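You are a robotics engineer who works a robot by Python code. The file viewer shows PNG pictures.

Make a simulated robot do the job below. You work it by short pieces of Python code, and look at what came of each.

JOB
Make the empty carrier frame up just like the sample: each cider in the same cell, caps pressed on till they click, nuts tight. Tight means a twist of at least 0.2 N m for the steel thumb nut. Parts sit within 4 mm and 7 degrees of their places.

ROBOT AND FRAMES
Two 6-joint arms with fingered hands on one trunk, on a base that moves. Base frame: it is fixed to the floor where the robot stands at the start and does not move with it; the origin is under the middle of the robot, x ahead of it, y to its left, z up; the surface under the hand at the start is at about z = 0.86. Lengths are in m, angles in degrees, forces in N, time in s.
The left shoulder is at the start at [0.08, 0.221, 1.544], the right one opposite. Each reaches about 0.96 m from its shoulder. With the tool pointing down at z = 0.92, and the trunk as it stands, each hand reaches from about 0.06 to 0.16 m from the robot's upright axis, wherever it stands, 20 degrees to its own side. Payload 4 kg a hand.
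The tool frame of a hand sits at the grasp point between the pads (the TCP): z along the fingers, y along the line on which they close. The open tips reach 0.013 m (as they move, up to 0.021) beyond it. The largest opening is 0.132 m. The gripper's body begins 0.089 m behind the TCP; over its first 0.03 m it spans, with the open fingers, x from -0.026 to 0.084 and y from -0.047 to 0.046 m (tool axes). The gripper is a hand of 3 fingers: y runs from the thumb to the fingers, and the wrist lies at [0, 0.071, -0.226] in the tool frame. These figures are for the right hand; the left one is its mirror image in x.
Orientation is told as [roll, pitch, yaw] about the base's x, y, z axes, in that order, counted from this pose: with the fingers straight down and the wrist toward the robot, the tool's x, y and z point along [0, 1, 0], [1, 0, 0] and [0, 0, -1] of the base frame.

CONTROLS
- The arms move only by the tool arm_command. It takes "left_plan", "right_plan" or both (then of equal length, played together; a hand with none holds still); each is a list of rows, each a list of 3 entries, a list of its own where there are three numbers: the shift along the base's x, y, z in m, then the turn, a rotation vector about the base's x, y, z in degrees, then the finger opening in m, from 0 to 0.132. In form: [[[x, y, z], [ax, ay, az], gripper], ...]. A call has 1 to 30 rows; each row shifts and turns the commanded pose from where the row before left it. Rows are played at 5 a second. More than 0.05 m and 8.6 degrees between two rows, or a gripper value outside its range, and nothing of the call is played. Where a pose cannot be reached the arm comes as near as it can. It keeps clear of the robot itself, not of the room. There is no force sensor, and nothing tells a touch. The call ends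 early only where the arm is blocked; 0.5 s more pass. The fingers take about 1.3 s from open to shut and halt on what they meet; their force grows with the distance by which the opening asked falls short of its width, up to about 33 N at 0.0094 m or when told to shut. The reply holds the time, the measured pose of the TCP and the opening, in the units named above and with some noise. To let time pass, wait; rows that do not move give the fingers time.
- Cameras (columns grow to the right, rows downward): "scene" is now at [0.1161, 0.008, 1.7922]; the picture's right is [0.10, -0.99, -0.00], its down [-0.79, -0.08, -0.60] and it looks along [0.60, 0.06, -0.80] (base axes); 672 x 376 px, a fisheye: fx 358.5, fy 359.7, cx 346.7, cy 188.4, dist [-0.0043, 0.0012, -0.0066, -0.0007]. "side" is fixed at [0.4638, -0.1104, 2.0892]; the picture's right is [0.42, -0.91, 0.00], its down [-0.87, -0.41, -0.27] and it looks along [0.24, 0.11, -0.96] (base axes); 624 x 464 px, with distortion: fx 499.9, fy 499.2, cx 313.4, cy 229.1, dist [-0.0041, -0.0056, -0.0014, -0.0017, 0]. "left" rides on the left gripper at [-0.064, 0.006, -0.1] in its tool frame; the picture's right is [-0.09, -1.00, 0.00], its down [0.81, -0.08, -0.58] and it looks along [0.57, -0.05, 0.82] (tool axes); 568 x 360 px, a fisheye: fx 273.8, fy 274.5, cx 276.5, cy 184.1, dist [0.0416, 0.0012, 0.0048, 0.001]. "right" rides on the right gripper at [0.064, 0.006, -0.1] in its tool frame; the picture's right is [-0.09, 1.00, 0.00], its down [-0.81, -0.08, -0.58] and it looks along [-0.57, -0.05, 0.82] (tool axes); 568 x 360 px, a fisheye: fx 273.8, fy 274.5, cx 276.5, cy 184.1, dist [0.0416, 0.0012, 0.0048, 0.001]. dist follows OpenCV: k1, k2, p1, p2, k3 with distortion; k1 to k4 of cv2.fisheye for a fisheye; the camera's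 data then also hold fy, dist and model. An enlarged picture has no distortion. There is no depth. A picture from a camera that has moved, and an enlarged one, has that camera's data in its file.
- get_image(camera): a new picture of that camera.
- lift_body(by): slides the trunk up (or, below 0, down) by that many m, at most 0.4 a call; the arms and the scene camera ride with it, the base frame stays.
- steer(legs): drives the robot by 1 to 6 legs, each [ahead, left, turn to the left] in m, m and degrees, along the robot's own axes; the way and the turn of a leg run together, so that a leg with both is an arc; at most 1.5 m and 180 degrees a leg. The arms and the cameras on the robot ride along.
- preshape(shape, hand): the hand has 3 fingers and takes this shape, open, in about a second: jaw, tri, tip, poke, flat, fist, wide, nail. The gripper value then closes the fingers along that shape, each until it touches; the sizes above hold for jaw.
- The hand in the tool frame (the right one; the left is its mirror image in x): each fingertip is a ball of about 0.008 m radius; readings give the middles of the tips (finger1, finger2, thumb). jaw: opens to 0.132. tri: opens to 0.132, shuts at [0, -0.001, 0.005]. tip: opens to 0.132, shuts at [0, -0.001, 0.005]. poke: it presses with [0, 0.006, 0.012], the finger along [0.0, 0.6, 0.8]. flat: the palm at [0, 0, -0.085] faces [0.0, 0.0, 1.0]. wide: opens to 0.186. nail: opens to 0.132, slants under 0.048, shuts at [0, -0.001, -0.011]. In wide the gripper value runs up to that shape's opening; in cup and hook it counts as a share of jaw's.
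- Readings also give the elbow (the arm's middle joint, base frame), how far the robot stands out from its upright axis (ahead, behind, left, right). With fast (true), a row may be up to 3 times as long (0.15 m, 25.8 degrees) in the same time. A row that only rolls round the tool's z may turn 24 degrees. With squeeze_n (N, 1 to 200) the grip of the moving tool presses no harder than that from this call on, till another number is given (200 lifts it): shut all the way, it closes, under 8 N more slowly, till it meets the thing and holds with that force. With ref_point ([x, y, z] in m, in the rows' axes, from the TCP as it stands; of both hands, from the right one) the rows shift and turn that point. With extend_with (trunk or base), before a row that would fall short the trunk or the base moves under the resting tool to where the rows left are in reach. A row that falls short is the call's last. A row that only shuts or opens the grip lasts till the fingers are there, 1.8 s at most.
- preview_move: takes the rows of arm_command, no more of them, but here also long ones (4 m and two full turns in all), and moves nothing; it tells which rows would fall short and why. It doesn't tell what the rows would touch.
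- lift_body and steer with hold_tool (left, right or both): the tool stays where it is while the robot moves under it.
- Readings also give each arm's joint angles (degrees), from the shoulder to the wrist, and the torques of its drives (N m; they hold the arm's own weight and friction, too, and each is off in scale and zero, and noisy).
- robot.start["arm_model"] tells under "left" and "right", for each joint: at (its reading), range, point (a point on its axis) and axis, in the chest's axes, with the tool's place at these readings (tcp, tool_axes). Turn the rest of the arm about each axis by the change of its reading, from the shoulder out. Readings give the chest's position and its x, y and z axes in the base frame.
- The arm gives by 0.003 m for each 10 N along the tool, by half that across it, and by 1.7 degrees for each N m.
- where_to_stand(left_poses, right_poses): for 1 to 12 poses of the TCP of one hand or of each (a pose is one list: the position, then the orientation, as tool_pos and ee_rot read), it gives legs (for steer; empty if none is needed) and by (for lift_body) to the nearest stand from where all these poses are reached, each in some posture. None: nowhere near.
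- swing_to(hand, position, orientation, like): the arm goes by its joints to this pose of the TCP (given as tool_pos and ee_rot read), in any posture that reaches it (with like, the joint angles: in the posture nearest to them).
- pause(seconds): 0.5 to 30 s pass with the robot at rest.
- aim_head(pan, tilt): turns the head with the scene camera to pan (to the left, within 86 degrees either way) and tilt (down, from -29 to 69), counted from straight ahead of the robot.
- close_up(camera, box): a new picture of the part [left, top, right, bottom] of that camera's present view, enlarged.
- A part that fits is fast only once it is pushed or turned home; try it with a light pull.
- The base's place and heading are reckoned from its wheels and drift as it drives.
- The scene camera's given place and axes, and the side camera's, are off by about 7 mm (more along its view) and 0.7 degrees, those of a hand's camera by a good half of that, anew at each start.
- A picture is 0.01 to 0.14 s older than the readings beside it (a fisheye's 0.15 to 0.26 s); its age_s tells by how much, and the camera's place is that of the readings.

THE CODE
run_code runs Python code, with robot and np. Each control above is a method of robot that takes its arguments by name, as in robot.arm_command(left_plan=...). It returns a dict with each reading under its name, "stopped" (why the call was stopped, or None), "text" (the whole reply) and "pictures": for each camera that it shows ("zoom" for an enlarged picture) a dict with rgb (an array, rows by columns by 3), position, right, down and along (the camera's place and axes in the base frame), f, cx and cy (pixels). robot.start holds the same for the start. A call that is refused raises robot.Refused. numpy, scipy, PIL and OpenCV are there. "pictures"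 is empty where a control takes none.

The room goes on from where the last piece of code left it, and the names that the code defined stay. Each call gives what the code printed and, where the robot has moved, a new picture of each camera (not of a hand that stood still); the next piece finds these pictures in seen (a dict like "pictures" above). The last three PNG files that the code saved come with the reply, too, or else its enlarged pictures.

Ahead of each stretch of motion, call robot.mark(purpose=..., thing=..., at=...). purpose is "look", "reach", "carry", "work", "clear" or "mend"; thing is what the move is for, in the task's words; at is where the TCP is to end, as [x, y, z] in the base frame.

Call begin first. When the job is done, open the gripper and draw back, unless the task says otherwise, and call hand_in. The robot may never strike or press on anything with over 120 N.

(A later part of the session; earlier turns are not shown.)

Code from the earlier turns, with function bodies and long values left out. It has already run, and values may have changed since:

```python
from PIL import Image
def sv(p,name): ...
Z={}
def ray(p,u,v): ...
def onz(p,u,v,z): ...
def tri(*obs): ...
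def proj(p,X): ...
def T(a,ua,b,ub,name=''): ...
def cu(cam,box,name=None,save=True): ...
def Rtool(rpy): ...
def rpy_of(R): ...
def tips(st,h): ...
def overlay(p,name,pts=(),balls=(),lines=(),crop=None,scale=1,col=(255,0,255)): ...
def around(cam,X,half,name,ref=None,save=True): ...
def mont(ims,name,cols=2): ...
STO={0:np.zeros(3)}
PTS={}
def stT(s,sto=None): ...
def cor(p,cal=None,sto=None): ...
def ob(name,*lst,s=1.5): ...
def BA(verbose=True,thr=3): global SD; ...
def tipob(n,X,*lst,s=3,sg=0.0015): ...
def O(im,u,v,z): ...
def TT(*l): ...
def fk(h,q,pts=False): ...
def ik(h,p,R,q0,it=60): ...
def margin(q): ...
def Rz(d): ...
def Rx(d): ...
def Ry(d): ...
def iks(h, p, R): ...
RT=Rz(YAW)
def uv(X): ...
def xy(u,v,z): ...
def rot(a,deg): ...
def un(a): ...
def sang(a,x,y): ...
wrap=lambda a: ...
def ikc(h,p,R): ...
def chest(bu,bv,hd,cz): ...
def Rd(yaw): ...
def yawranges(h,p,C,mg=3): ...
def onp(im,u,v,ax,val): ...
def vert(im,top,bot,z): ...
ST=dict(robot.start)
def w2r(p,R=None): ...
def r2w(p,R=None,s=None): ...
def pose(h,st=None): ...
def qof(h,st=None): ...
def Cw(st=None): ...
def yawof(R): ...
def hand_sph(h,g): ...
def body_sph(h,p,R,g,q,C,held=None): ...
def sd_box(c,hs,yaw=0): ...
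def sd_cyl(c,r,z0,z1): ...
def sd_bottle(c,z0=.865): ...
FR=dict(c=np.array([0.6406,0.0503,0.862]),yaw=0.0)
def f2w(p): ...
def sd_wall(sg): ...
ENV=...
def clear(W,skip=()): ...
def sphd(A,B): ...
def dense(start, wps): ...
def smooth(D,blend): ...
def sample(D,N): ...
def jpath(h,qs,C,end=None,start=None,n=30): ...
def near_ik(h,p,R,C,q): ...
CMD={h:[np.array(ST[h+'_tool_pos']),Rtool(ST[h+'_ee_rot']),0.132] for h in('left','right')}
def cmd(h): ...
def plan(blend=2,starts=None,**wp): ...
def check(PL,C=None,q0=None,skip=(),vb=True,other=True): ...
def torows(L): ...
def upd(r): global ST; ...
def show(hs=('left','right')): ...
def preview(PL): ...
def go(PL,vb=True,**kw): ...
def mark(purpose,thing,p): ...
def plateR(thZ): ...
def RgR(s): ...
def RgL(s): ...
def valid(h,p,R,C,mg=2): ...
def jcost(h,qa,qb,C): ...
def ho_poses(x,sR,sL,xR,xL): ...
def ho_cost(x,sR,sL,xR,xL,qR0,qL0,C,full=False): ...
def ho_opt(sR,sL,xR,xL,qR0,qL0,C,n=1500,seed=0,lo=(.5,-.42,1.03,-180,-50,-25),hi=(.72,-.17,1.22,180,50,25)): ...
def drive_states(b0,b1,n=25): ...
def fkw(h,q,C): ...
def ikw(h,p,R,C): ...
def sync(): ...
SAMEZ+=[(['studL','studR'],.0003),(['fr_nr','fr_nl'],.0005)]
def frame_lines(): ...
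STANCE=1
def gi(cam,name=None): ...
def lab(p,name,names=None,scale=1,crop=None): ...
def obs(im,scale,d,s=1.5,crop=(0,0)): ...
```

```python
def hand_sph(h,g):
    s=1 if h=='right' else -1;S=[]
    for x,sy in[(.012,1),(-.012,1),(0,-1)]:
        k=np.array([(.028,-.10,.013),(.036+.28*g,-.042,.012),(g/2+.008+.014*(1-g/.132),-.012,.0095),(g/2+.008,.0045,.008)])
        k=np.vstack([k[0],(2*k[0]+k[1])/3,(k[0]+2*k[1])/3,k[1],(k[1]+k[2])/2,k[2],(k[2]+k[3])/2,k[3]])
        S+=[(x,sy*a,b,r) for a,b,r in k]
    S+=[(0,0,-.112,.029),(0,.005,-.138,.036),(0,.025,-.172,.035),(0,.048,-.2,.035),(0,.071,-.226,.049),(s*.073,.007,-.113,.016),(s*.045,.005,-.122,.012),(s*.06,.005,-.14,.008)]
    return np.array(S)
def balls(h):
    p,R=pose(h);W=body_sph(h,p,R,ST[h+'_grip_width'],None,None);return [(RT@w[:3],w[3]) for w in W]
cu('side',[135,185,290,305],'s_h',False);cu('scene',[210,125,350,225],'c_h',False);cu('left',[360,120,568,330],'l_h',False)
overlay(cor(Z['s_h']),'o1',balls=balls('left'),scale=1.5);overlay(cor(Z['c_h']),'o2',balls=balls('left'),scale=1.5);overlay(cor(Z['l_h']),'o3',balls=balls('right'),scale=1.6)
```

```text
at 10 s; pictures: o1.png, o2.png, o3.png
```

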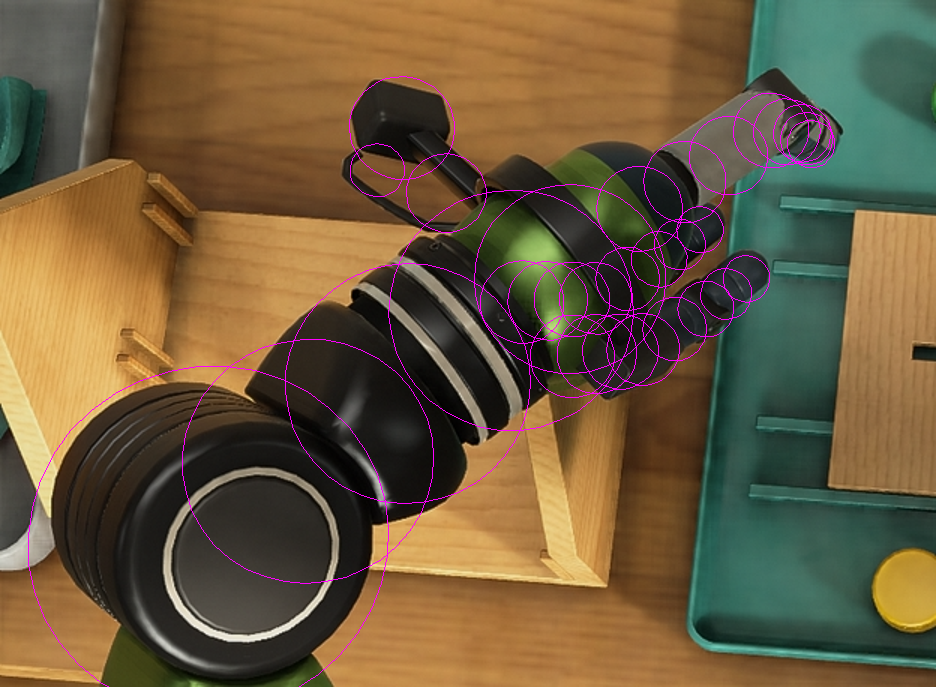

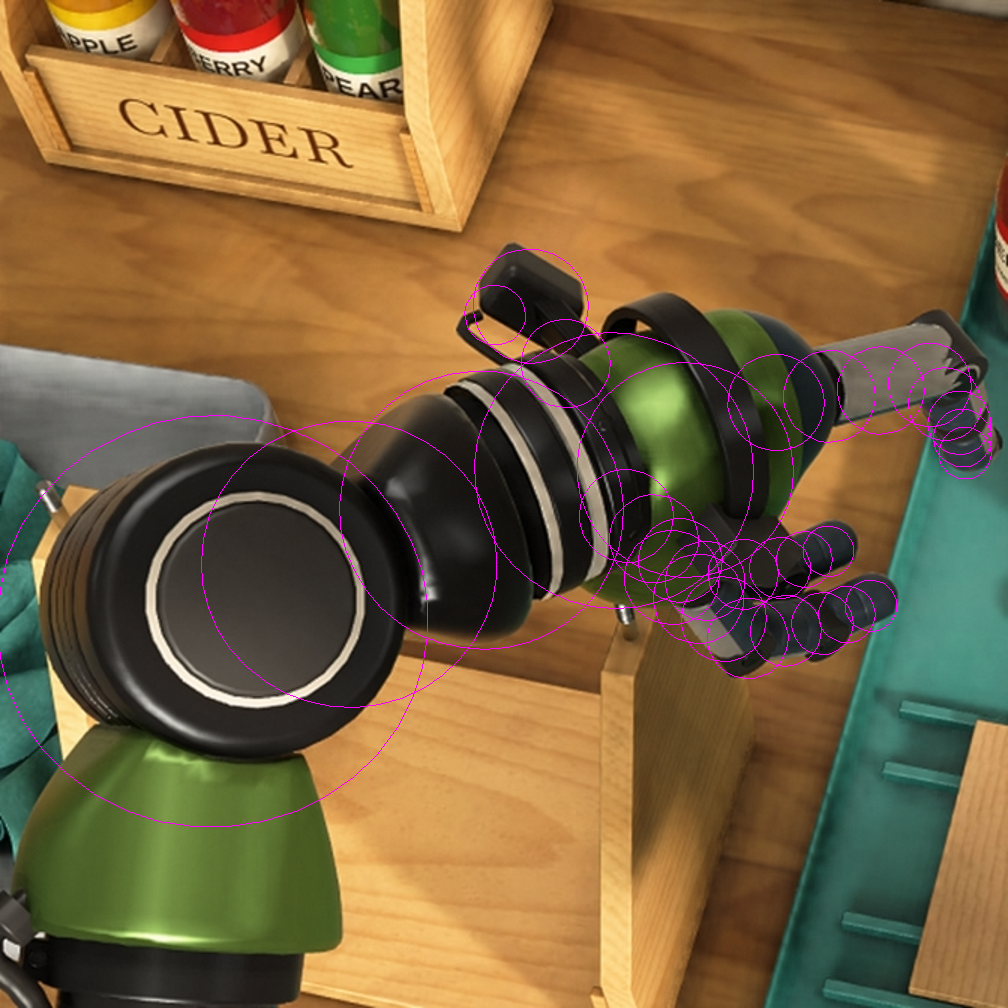

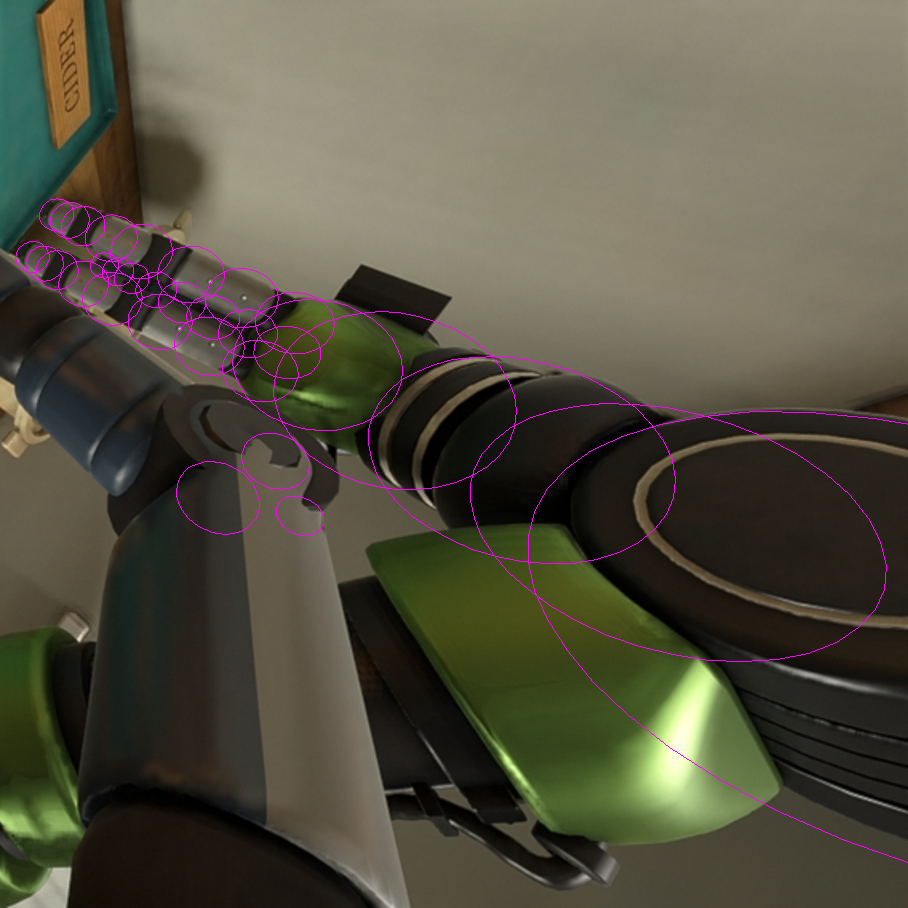

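```python
def hand_sph(h,g):
    s=1 if h=='right' else -1;S=[]
    for x,sy in[(.012,1),(-.012,1),(0,-1)]:
        k=np.array([(.028,-.10,.013),(.036+.28*g,-.042,.012),(g/2+.008+.014*(1-g/.132),-.012,.0095),(g/2+.008,.0045,.008)])
        if sy<0: k[0]=(.034,-.095,.013);k[1]=(.046+.23*g,-.036,.013)
        k=np.vstack([k[0],(2*k[0]+k[1])/3,(k[0]+2*k[1])/3,k[1],(k[1]+k[2])/2,k[2],(k[2]+k[3])/2,k[3]])
        S+=[(x,sy*a,b,r) for a,b,r in k]
    S+=[(0,0,-.112,.029),(0,.005,-.138,.036),(0,.025,-.172,.035),(0,.048,-.2,.035),(0,.071,-.226,.049),(s*.073,.007,-.113,.016),(s*.045,.005,-.122,.012),(s*.06,.005,-.14,.008),(-s*.036,0,-.125,.016),(0,-.016,-.118,.028)]
    return np.array(S)
FR.update(c=np.array([0.6397,0.0509,0.8625]),yaw=-0.05)
for n in['bR1','bY1','bR2','bG1','bY2','bG2']: ENV[n]=sd_bottle(uv(PTS[n]))
ENV['table']=sd_box((.835,0,.432),(.314,1.2,.4325))
sync()
P_=lambda n:uv(PTS[n])
a,b,c,d=[P_('s1_'+k) for k in'abcd'];c[2]=d[2]=.8727
Xp=un((c+d-a-b));Zp=un((a+c-b-d)*[1,1,0]);Zp=un(Zp-Xp*(Zp@Xp));Yp=np.cross(Zp,Xp);Rp=np.stack([Xp,Yp,Zp],1);cp=(a+b+c+d)/4+Yp*.004
print(Rp,cp)
Rg=Rp@RgR(1);pg=cp+Xp*.03-Yp*(.0045+.0013);print(pg,yawof(Rg))
S1=dict(Rp=Rp,c=cp)
PL=plan(right=[dict(p=pg-Yp*.06,R=Rg,g=.082),dict(p=pg-Yp*.015,v=.6),dict(p=pg,v=.25)]);o=check(PL,skip=('table',))
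mark('reach','first side slat',pg);r=go(PL);print(ST['right_fingertips'],[r2w(t) for t in tips(ST,'right')])
```

```text
[[ 0.9926 -0.0582 -0.1066]
 [ 0.1064 -0.0061  0.9943]
 [-0.0585 -0.9983  0.0001]] [ 0.7818 -0.3807  0.8742]
[ 0.8119 -0.3774  0.8783] 96.11882603390369
right rows 9 margin (4.0, 0.5, 'j4') clear (0.0169, 'bR1', 11, 5.0) maxstep 10 q [ 15.  18.  62. -39. -91. -79.]
arm-arm [ 0.129 19.    38.     3.   ]
right p [ 0.8137 -0.3771  0.8789] yaw 96.1 z [-0.057 -0.004 -0.998] err mm [1.8 0.4 0.6] deg [ 0.1 -0.  -0. ] g 0.0818 q [ 14.9  18.2  62.3 -38.8 -91.2 -78.5]
[[0.0122, 0.0496, 0.0047], [-0.0126, 0.049, 0.0054], [0.0, -0.0514, 0.0033]] [array([ 0.7961, -0.3291,  0.875 ]), array([ 0.8207, -0.327 ,  0.8729]), array([ 0.819 , -0.4282,  0.8755])]
at 12 s; pictures: scene, right, side
```

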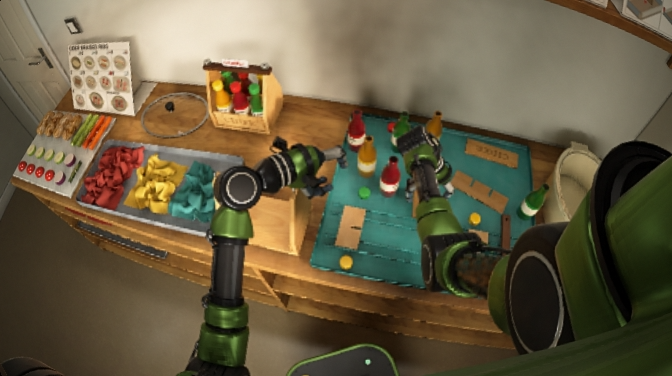

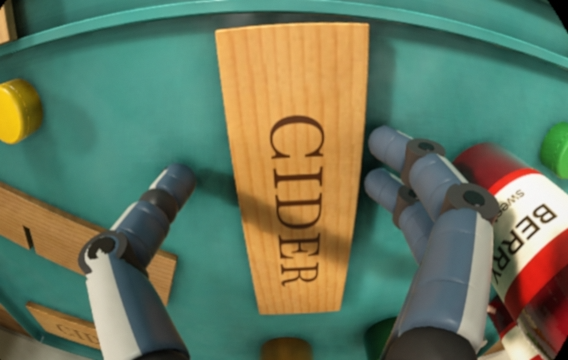

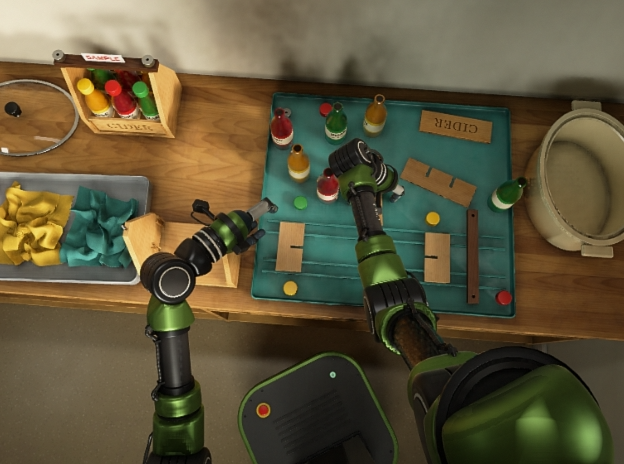

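```python
def grip(h,g,n=1,vb=True,**kw):
    r=upd(robot.arm_command(**{h+'_plan':[[[0,0,0],[0,0,0],float(g)]]*n},**kw));CMD[h][2]=g
    if r['stopped']: print('STOPPED',r['stopped'])
    if vb: show([h]);print('  tips',ST[h+'_fingertips'])
    return r
gi('right','r11')
grip('right',.045,squeeze_n=25)
gi('right','r12')
mark('carry','first side slat',pg+[0,0,.04])
PL=plan(right=[dict(p=pg+[-.003,0,.012],v=.25),dict(p=pg+[-.02,0,.05],v=.6)]);o=check(PL,skip=('table',));r=go(PL);print(ST['right_fingertips'])
```

```text
right p [ 0.8134 -0.3775  0.8788] yaw 96.1 z [-0.057 -0.004 -0.998] err mm [ 1.5 -0.   0.5] deg [ 0.1 -0.  -0. ] g 0.0574 q [ 14.9  18.2  62.4 -38.8 -91.2 -78.5]
  tips [[0.0121, 0.0371, 0.0047], [-0.0124, 0.0383, 0.0046], [0.0006, -0.0363, 0.0044]]
right rows 5 margin (15.0, 5.0, 'j4') clear (0.0275, 'bR1', 11, 0.0) maxstep 6 q [  14.   13.   78.  -39. -100.  -85.]
arm-arm [ 0.1316 23.     38.      5.    ]
right p [ 0.7926 -0.3776  0.9295] yaw 96.1 z [-0.054 -0.006 -0.999] err mm [ 0.7 -0.2  1.2] deg [ 0.  -0.3 -0. ] g 0.0439 q [ 14.2  13.   78.2 -39.4 -99.9 -84.7]
[[0.0124, 0.0303, 0.0059], [-0.0122, 0.0294, 0.0051], [-0.0001, -0.031, 0.0039]]
at 15 s; pictures: scene, right, side
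```

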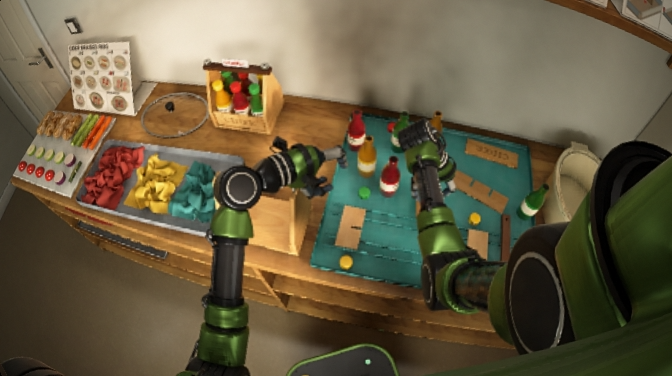

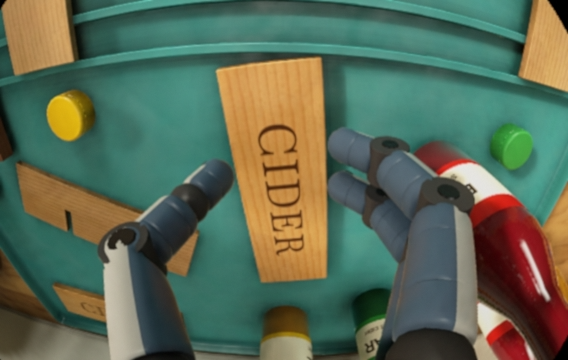

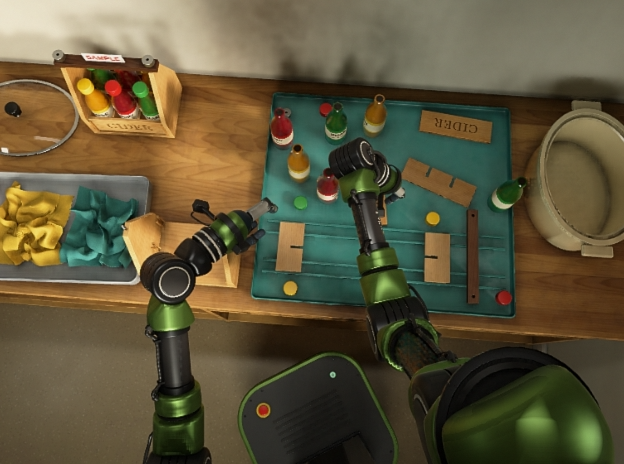

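```python
def plate_lines(c,Rp,L,t,H=.0615):
    v=lambda a,b,cc:RT@(c+Rp@[a*L/2,b*t/2,cc*H/2])
    return [[v(-1,b,-1),v(1,b,-1),v(1,b,1),v(-1,b,1),v(-1,b,-1)] for b in(-1,1)]+[[v(a,-1,cc),v(a,1,cc)] for a in(-1,1) for cc in(-1,1)]
gi('right','r13');STa=dict(ST)
ims=[overlay(cor(Z[n]),None,lines=plate_lines(S1['c'],S1['Rp'],.189,.008),crop=(130,0,450,340),scale=2.2,col=(0,255,255)) for n in('r11','r12','r13')]
for i,im in enumerate(ims): im.save('o%d.png'%i)
```

```text
at 15 s; pictures: o0.png, o1.png, o2.png
```

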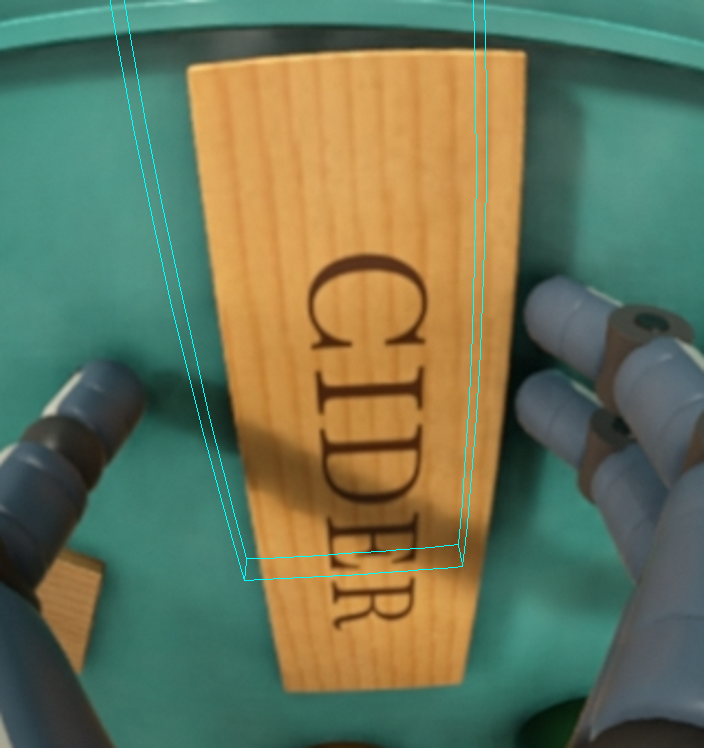

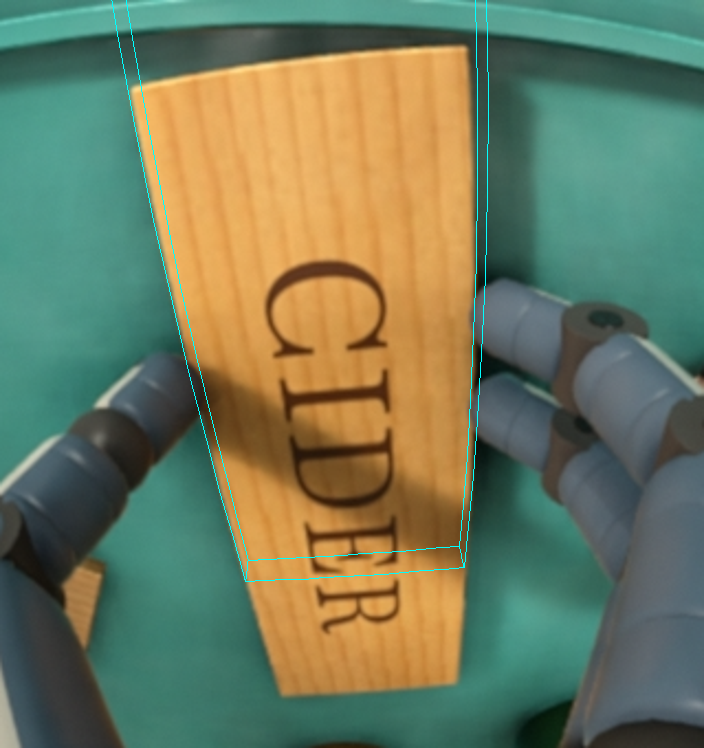

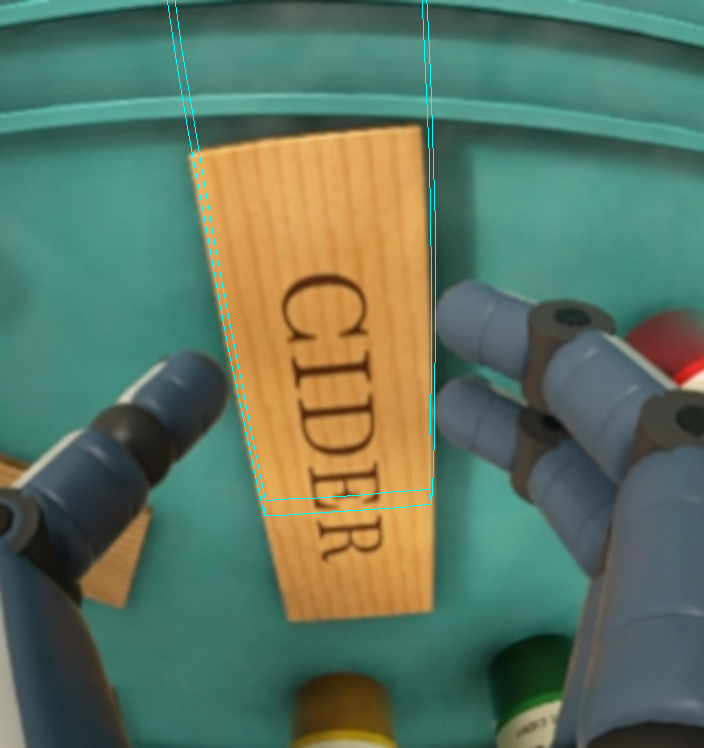

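```python
def us(q,scale,crop=(0,0)): return ((q[0]+.5)/scale-.5+crop[0],(q[1]+.5)/scale-.5+crop[1])
for im,qs in[('r11',[(188,68),(526,51),(462,683),(286,691)]),('r12',[(132,90),(467,46),(458,683),(281,696)]),('r13',[(190,154),(420,126),(434,610),(287,621)])]:
    c4=[onp(im,*us(q,2.2,(130,0)),2,.8727) for q in qs];print(im,np.array(c4).round(4).tolist(),[round(np.linalg.norm(c4[i]-c4[(i+1)%4]),4) for i in range(4)])
for a,b in zip([(132,90),(467,46),(458,683),(281,696)],[(190,154),(420,126),(434,610),(287,621)]):
    X,e=TT(('r12',*us(a,2.2,(130,0))),('r13',*us(b,2.2,(130,0))));print(uv(X),e)
cu('side',[255,85,530,325],'s_now',False);lab(Z['s_now'],'o1',scale=1.6)
```

```text
r11 [[0.7498, -0.4052, 0.8727], [0.7446, -0.3442, 0.8727], [0.9336, -0.3296, 0.8727], [0.9379, -0.391, 0.8727]] [np.float64(0.0612), np.float64(0.1895), np.float64(0.0616), np.float64(0.1887)]
r12 [[0.7528, -0.4163, 0.8727], [0.7446, -0.3556, 0.8727], [0.9328, -0.3315, 0.8727], [0.9409, -0.3932, 0.8727]] [np.float64(0.0612), np.float64(0.1898), np.float64(0.0623), np.float64(0.1895)]
r13 [[0.7521, -0.4172, 0.8727], [0.744, -0.356, 0.8727], [0.9332, -0.3311, 0.8727], [0.9414, -0.3943, 0.8727]] [np.float64(0.0617), np.float64(0.1908), np.float64(0.0637), np.float64(0.1906)]
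[ 0.7531 -0.4188  0.8651] [0.0001, 0.0001]
[ 0.7444 -0.3555  0.8708] [0.0003, 0.0003]
[ 0.9352 -0.3307  0.8712] [0.0001, 0.0001]
[ 0.9431 -0.3939  0.8714] [0.0005, 0.0005]
at 15 s; pictures: o1.png
```

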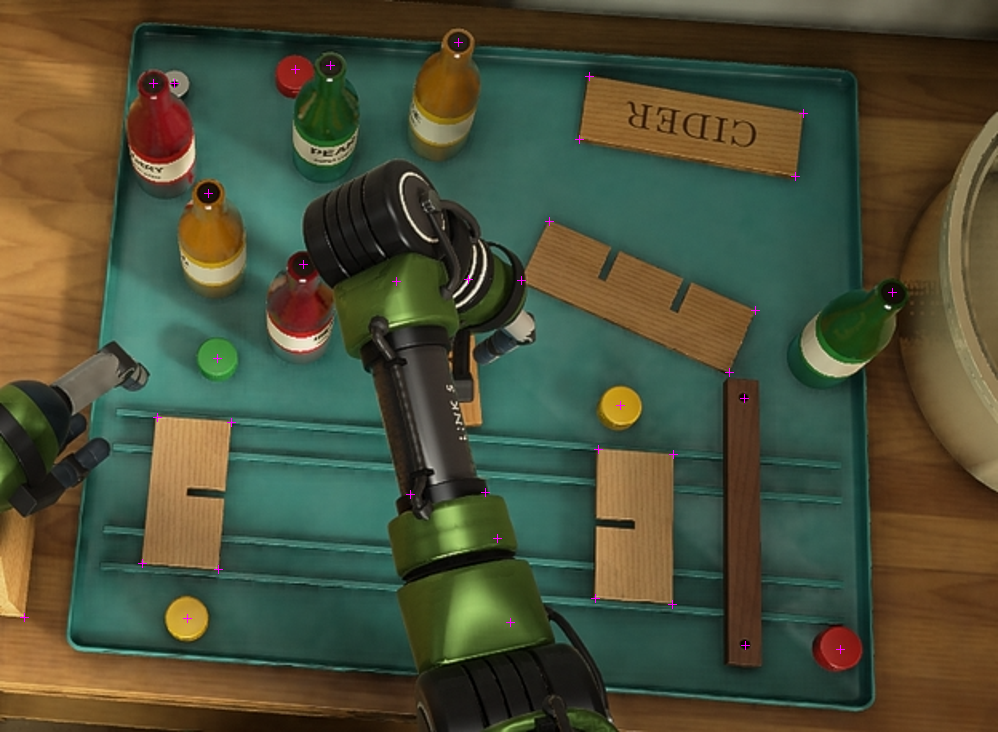

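```python
for k in'abcd': PTS['s1_'+k+'_old']=PTS['s1_'+k]
Rp=plateR(97.15);cp=np.array([.8427,-.3742,.8686]);S1=dict(Rp=Rp,c=cp)
Rg=Rp@RgR(1);Rg=rot(Rg[:,0],0.7*np.sign((rot(Rg[:,0],1)@Rg@[0,1,0])[2]))@Rg
print([ (Rg@t).round(4) for t in[(0,.039,.0048),(0,-.039,.0038)]])
pg=cp+Rp[:,0]*.012;pg[2]=.8755
PL=plan(right=[dict(p=pg+[0,0,.03],R=Rg,g=.076,v=.6),dict(p=pg+[0,0,.008],v=.4),dict(p=pg,v=.15)]);o=check(PL,skip=('table',))
mark('mend','first side slat',pg);r=go(PL);print(ST['right_fingertips'],[r2w(t) for t in tips(ST,'right')],ST['right_joint torques'])
gi('right','r14');overlay(cor(Z['r14']),'o1',lines=plate_lines(S1['c'],S1['Rp'],.189,.008),balls=[(RT@r2w(t),.008) for t in tips(ST,'right')],crop=(130,0,450,340),scale=2.2,col=(0,255,255))
```

```text
[array([-0.0049,  0.0388, -0.0043]), array([ 0.0048, -0.0386, -0.0043])]
right rows 7 margin (15.5, 0.5, 'j4') clear (0.0196, 'bR1', 3, 4.0) maxstep 7 q [ 16.  24.  53. -39. -85. -76.]
arm-arm [ 0.1316 23.     38.      0.    ]
right p [ 0.8562 -0.3731  0.8783] yaw 97.0 z [ 0.001  0.009 -1.   ] err mm [ 1.6 -0.4  2.8] deg [-0.2 -0.1 -0.1] g 0.076 q [ 15.6  24.1  53.3 -39.2 -85.2 -75.7]
[[0.0126, 0.0455, 0.0055], [-0.0121, 0.0459, 0.0049], [-0.0001, -0.0475, 0.0033]] [array([ 0.8382, -0.3294,  0.8732]), array([ 0.8626, -0.326 ,  0.8738]), array([ 0.8621, -0.4202,  0.8746])] [-0.25, 14.43, -1.04, 4.66, 0.08, 0.32, -0.09]
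at 17 s; pictures: scene, right, side, o1.png
```

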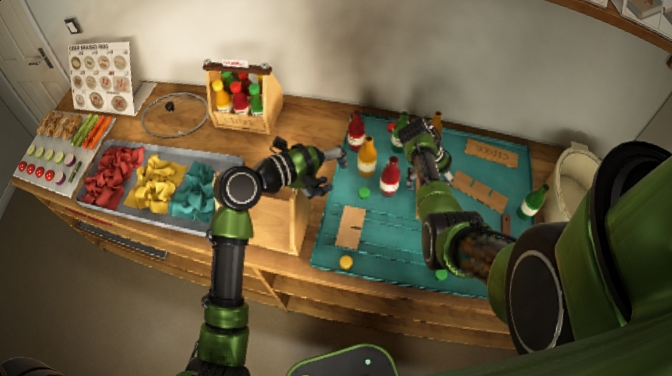

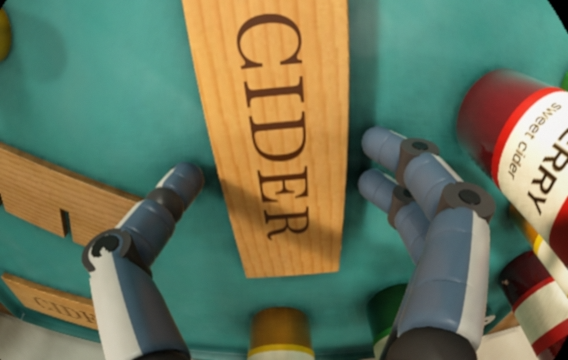

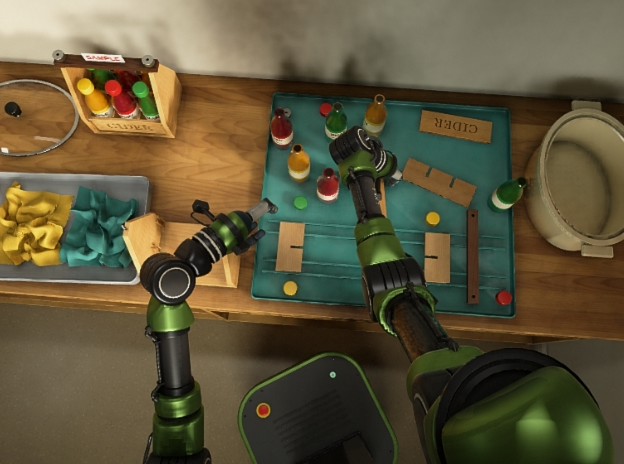

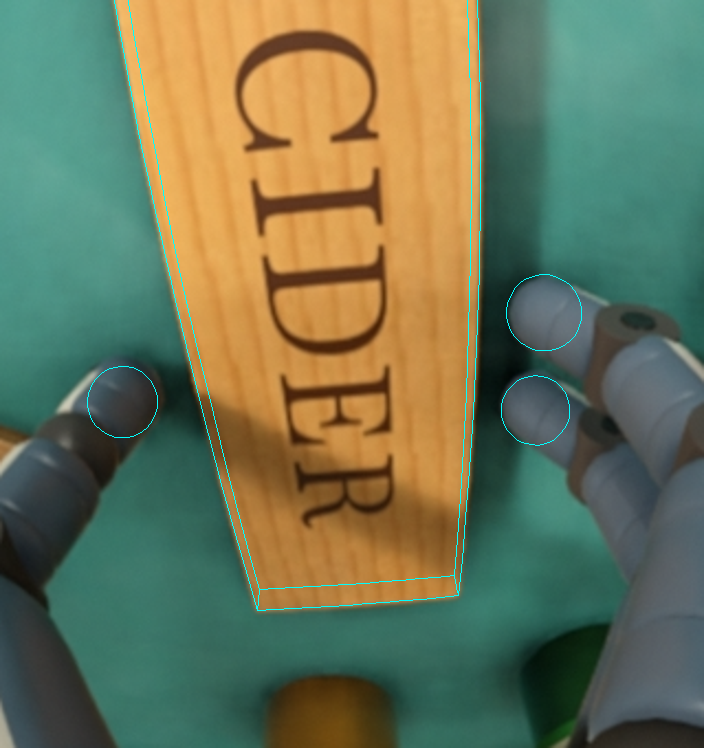

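```python
grip('right',.045,squeeze_n=14)
mark('carry','first side slat',pg+[0,0,.03])
PL=plan(blend=1,right=[dict(p=pg+[0,0,.012],v=.15),dict(p=pg+[-.004,0,.03],v=.3)]);r=go(PL);print(ST['right_fingertips'])
gi('right','r15')
```

```text
right p [ 0.8566 -0.3743  0.8787] yaw 97.0 z [ 0.003  0.007 -1.   ] err mm [ 2.  -1.6  3.2] deg [-0.3 -0.2 -0.1] g 0.0569 q [ 15.7  24.1  53.3 -39.3 -85.2 -75.7]
  tips [[0.012, 0.0364, 0.005], [-0.0119, 0.0356, 0.0048], [-0.0002, -0.0378, 0.0042]]
right p [ 0.8509 -0.3723  0.9053] yaw 97.1 z [-0.003  0.014 -1.   ] err mm [ 0.3  0.4 -0.2] deg [ 0.1  0.1 -0. ] g 0.0441 q [ 15.6  21.4  62.3 -38.9 -90.1 -79.8]
[[0.0119, 0.0296, 0.0048], [-0.0125, 0.0298, 0.0053], [-0.0005, -0.0304, 0.0038]]
at 19 s; pictures: scene, right, side
```

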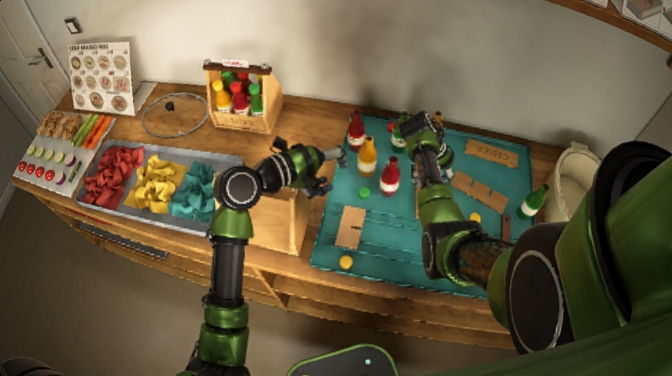

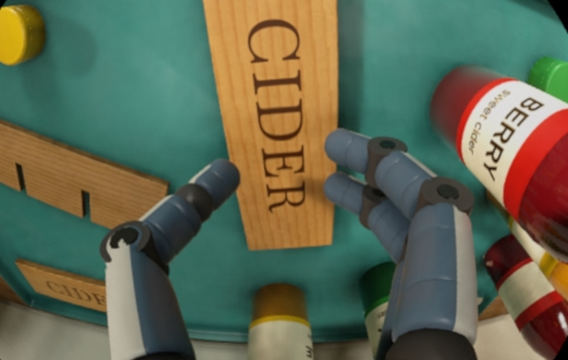

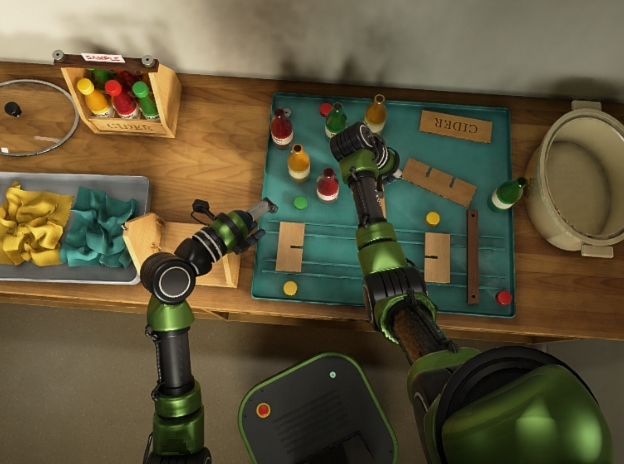

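```python
a=overlay(Z['r12'],None,crop=(180,130,250,210),scale=8);b=overlay(Z['r12'],None,crop=(325,115,395,215),scale=6.4);mont([a,b],'o1')
cu('right',[130,150,260,270],'r16')
cu('right',[300,110,400,230],'r17')
```

```text
at 19 s; pictures: o1.png, r16.png, r17.png
```

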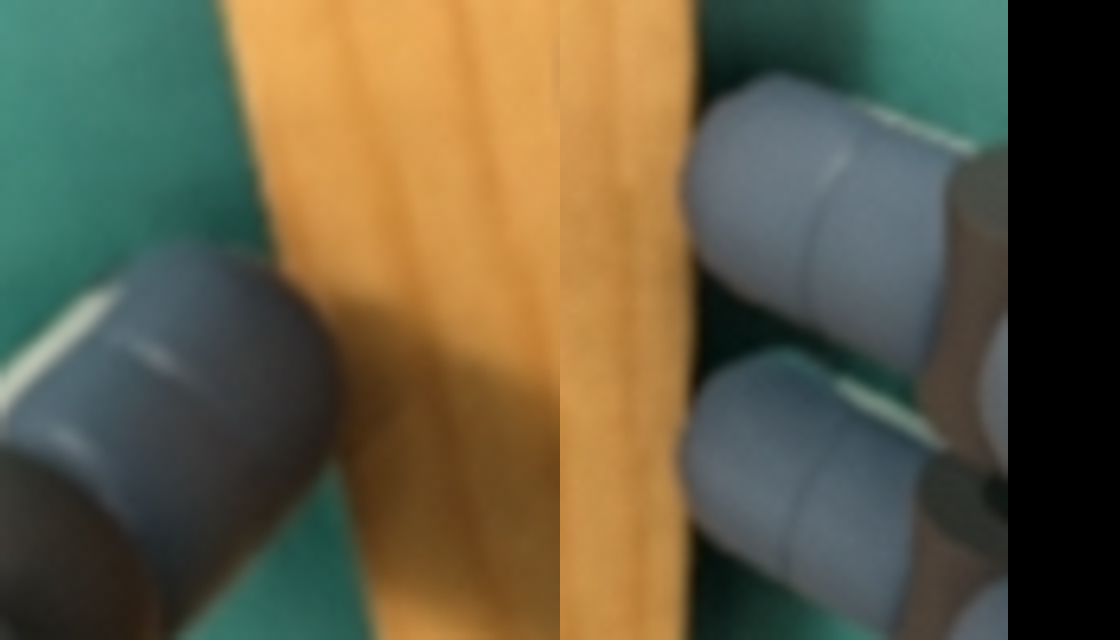

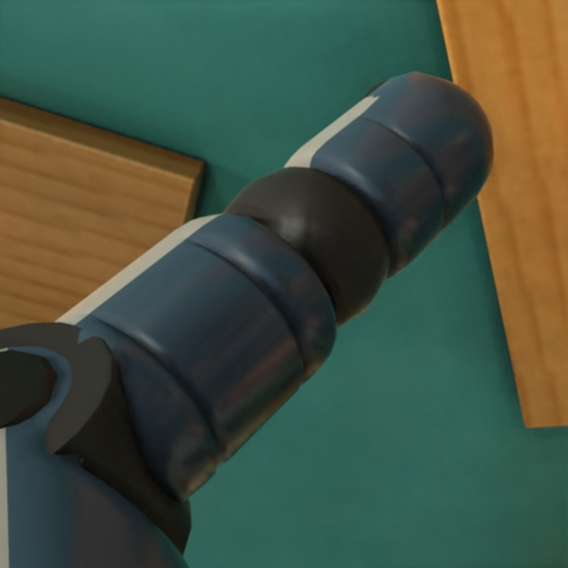

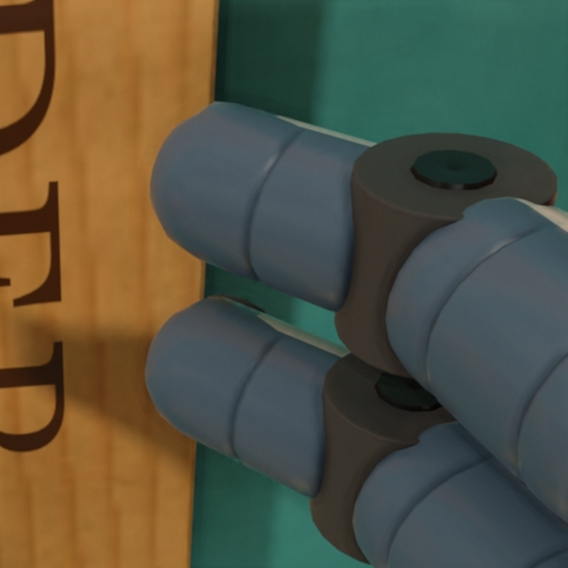

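```python
cu('right',[225,210,345,270],'r18',False);cu('side',[340,150,440,240],'s18',False)
overlay(cor(Z['r18']),'o1',lines=plate_lines(S1['c'],S1['Rp'],.189,.008),scale=1.6,col=(0,255,255))
overlay(cor(Z['s18']),'o2',lines=plate_lines(S1['c'],S1['Rp'],.189,.008),scale=1.4,col=(0,255,255))
print(vert('r16',(194,180),(206,161),.8707),P_('ld_0'))
```

```text
(array([ 0.8817, -0.4461,  0.8707]), array([ 0.8818, -0.446 ,  0.8652]), np.float64(0.005537007198368915)) [ 0.8821 -0.4465  0.8707]
at 19 s; pictures: o1.png, o2.png
```

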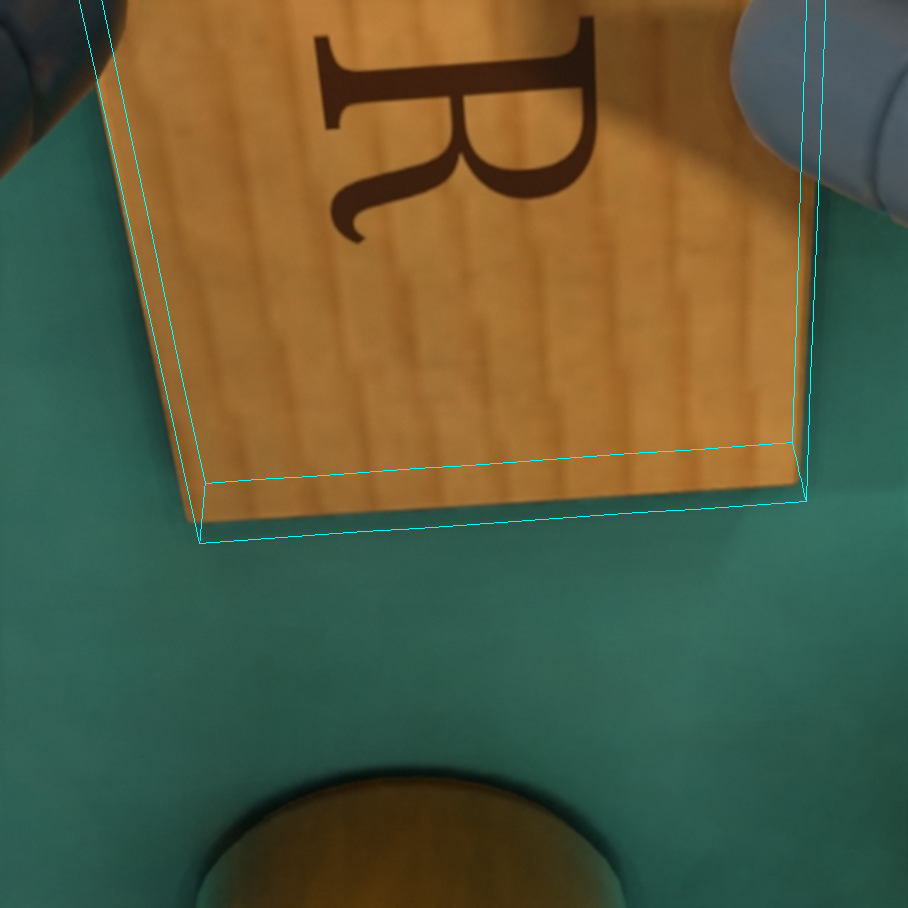

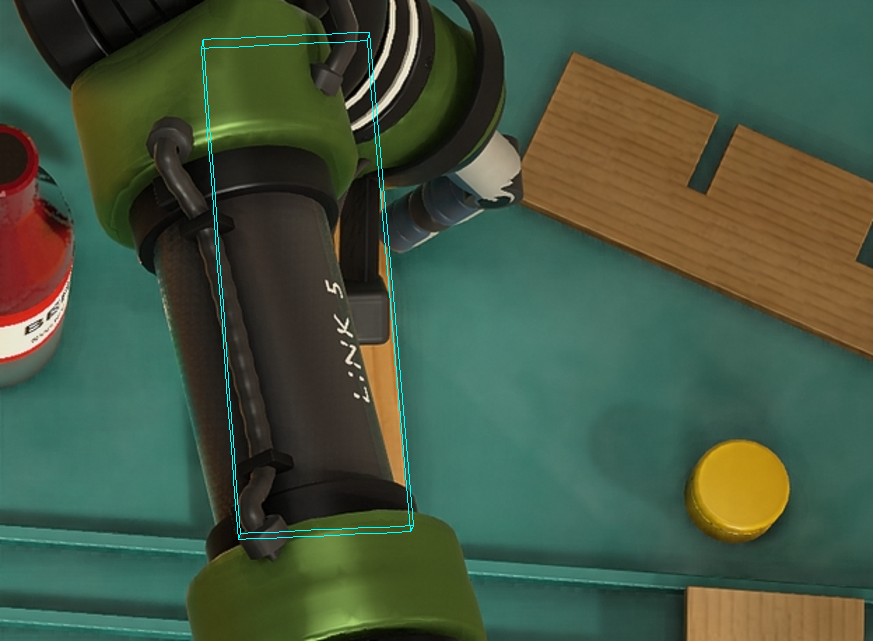

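```python
for z in(.869,.871,.873):
    a=onp('r18',*us((188,522),1.6),2,z);b=onp('r18',*us((798,484),1.6),2,z);c=onp('r18',*us((99,90),1.6),2,z);d=onp('r18',*us((815,200),1.6),2,z)
    w=abs(np.cross(un(a-c),b-a)[2]);print(z,a,b,np.linalg.norm(a-b),w)
    a=onp('r14',*us((256,611),2.2,(130,0)),2,z);b=onp('r14',*us((461,598),2.2,(130,0)),2,z);print('   r14',a,b,np.linalg.norm(a-b))
cu('right',[200,0,350,100],'r19',False);overlay(cor(Z['r19']),'o1',lines=plate_lines(S1['c'],S1['Rp'],.189,.008),scale=1.5,col=(0,255,255))
```

```text
0.869 [ 0.9413 -0.3944  0.869 ] [ 0.9341 -0.3319  0.869 ] 0.06294296126471555 0.06294278932275708
   r14 [ 0.9459 -0.394   0.869 ] [ 0.9387 -0.3293  0.869 ] 0.06504935984868176
0.871 [ 0.939  -0.3942  0.871 ] [ 0.9319 -0.3326  0.871 ] 0.06204182500550564 0.06204165552519071
   r14 [ 0.9431 -0.3937  0.871 ] [ 0.936  -0.3302  0.871 ] 0.06390406942135386
0.873 [ 0.9367 -0.394   0.873 ] [ 0.9297 -0.3333  0.873 ] 0.06114068874629565 0.06114052172762425
   r14 [ 0.9403 -0.3934  0.873 ] [ 0.9333 -0.331   0.873 ] 0.06275877899402599
at 19 s; pictures: o1.png
```

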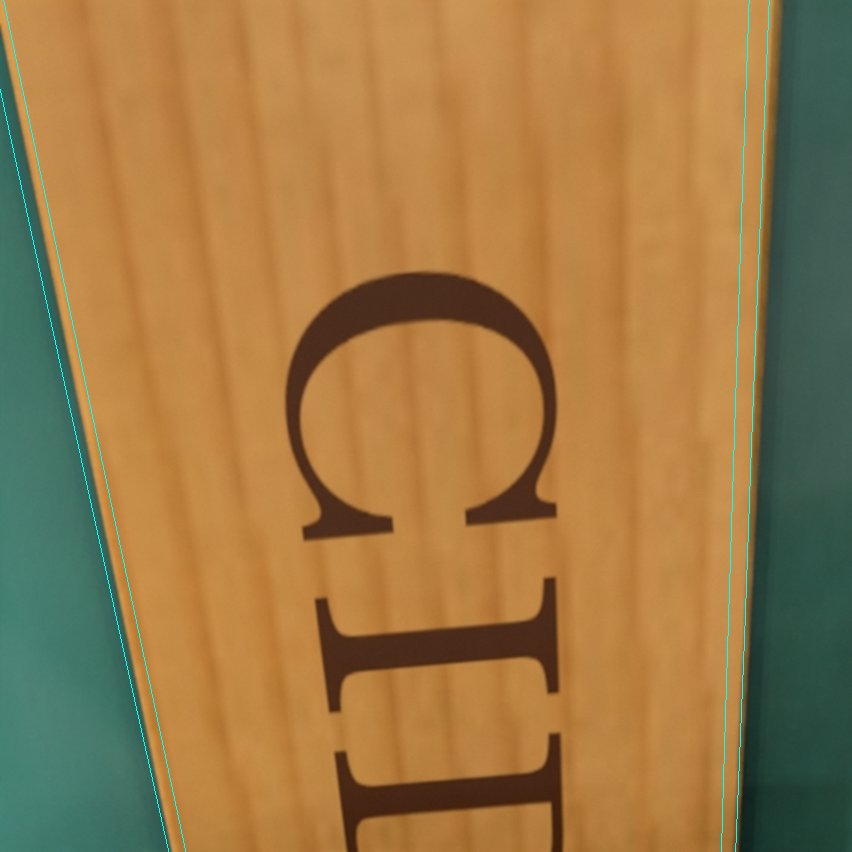

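```python
Rp=plateR(96.8);cp=np.array([.8392,-.3747,.8688]);S1=dict(Rp=Rp,c=cp)
Rg=Rp@RgR(1);Rg=rot(Rg[:,0],0.7*np.sign((rot(Rg[:,0],1)@Rg@[0,1,0])[2]))@Rg
pg=cp+Rp[:,0]*.005;pg[2]=.8748
PL=plan(blend=1,right=[dict(p=pg+[0,0,.02],R=Rg,g=.072,n=2),dict(p=pg+[0,0,.008],v=.35),dict(p=pg,v=.15)]);o=check(PL,skip=('table',))
mark('mend','first side slat',pg);r=go(PL);print([r2w(t) for t in tips(ST,'right')])
grip('right',.0,squeeze_n=9);gi('right','r20');cu('right',[175,110,395,240],'r21',False)
mark('carry','first side slat',pg+[.006,0,.015])
PL=plan(blend=1,right=[dict(p=pg+[.004,0,.007],v=.15),dict(p=pg+[.006,0,.016],v=.2)]);r=go(PL);print(ST['right_fingertips'])
cu('right',[175,110,395,240],'r22',False);mont([Image.fromarray(Z[n]['rgb']) for n in('r21','r22')],'o1')
```

```text
right rows 5 margin (24.8, 0.5, 'j4') clear (0.0204, 'bR1', 3, 3.0) maxstep 2 q [ 16.  22.  57. -39. -86. -76.]
arm-arm [ 0.1412 23.     37.      0.    ]
right p [ 0.8443 -0.3732  0.877 ] yaw 97.0 z [-0.001  0.007 -1.   ] err mm [0.2 0.9 2.2] deg [-0.3 -0.   0.2] g 0.0715 q [ 15.4  21.8  56.8 -39.3 -86.3 -76.3]
[array([ 0.8264, -0.3312,  0.8725]), array([ 0.851 , -0.3288,  0.8716]), array([ 0.8498, -0.4172,  0.8732])]
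right p [ 0.8446 -0.3737  0.878 ] yaw 97.1 z [-0.001  0.007 -1.   ] err mm [0.4 0.4 3.2] deg [-0.3 -0.   0.3] g 0.0604 q [ 15.4  21.9  56.8 -39.3 -86.3 -76.4]
  tips [[0.0118, 0.0362, 0.0037], [-0.0122, 0.0371, 0.0049], [0.0005, -0.0411, 0.0037]]
right p [ 0.8502 -0.3747  0.8906] yaw 97.0 z [-0.003  0.01  -1.   ] err mm [ 0.  -0.6 -0.2] deg [-0.1  0.1  0.2] g 0.0328 q [ 15.7  21.8  59.3 -38.9 -88.  -78.1]
[[0.0114, 0.0224, 0.0054], [-0.0121, 0.0223, 0.0051], [0.0007, -0.0254, 0.0044]]
at 23 s; pictures: scene, right, side, o1.png
```

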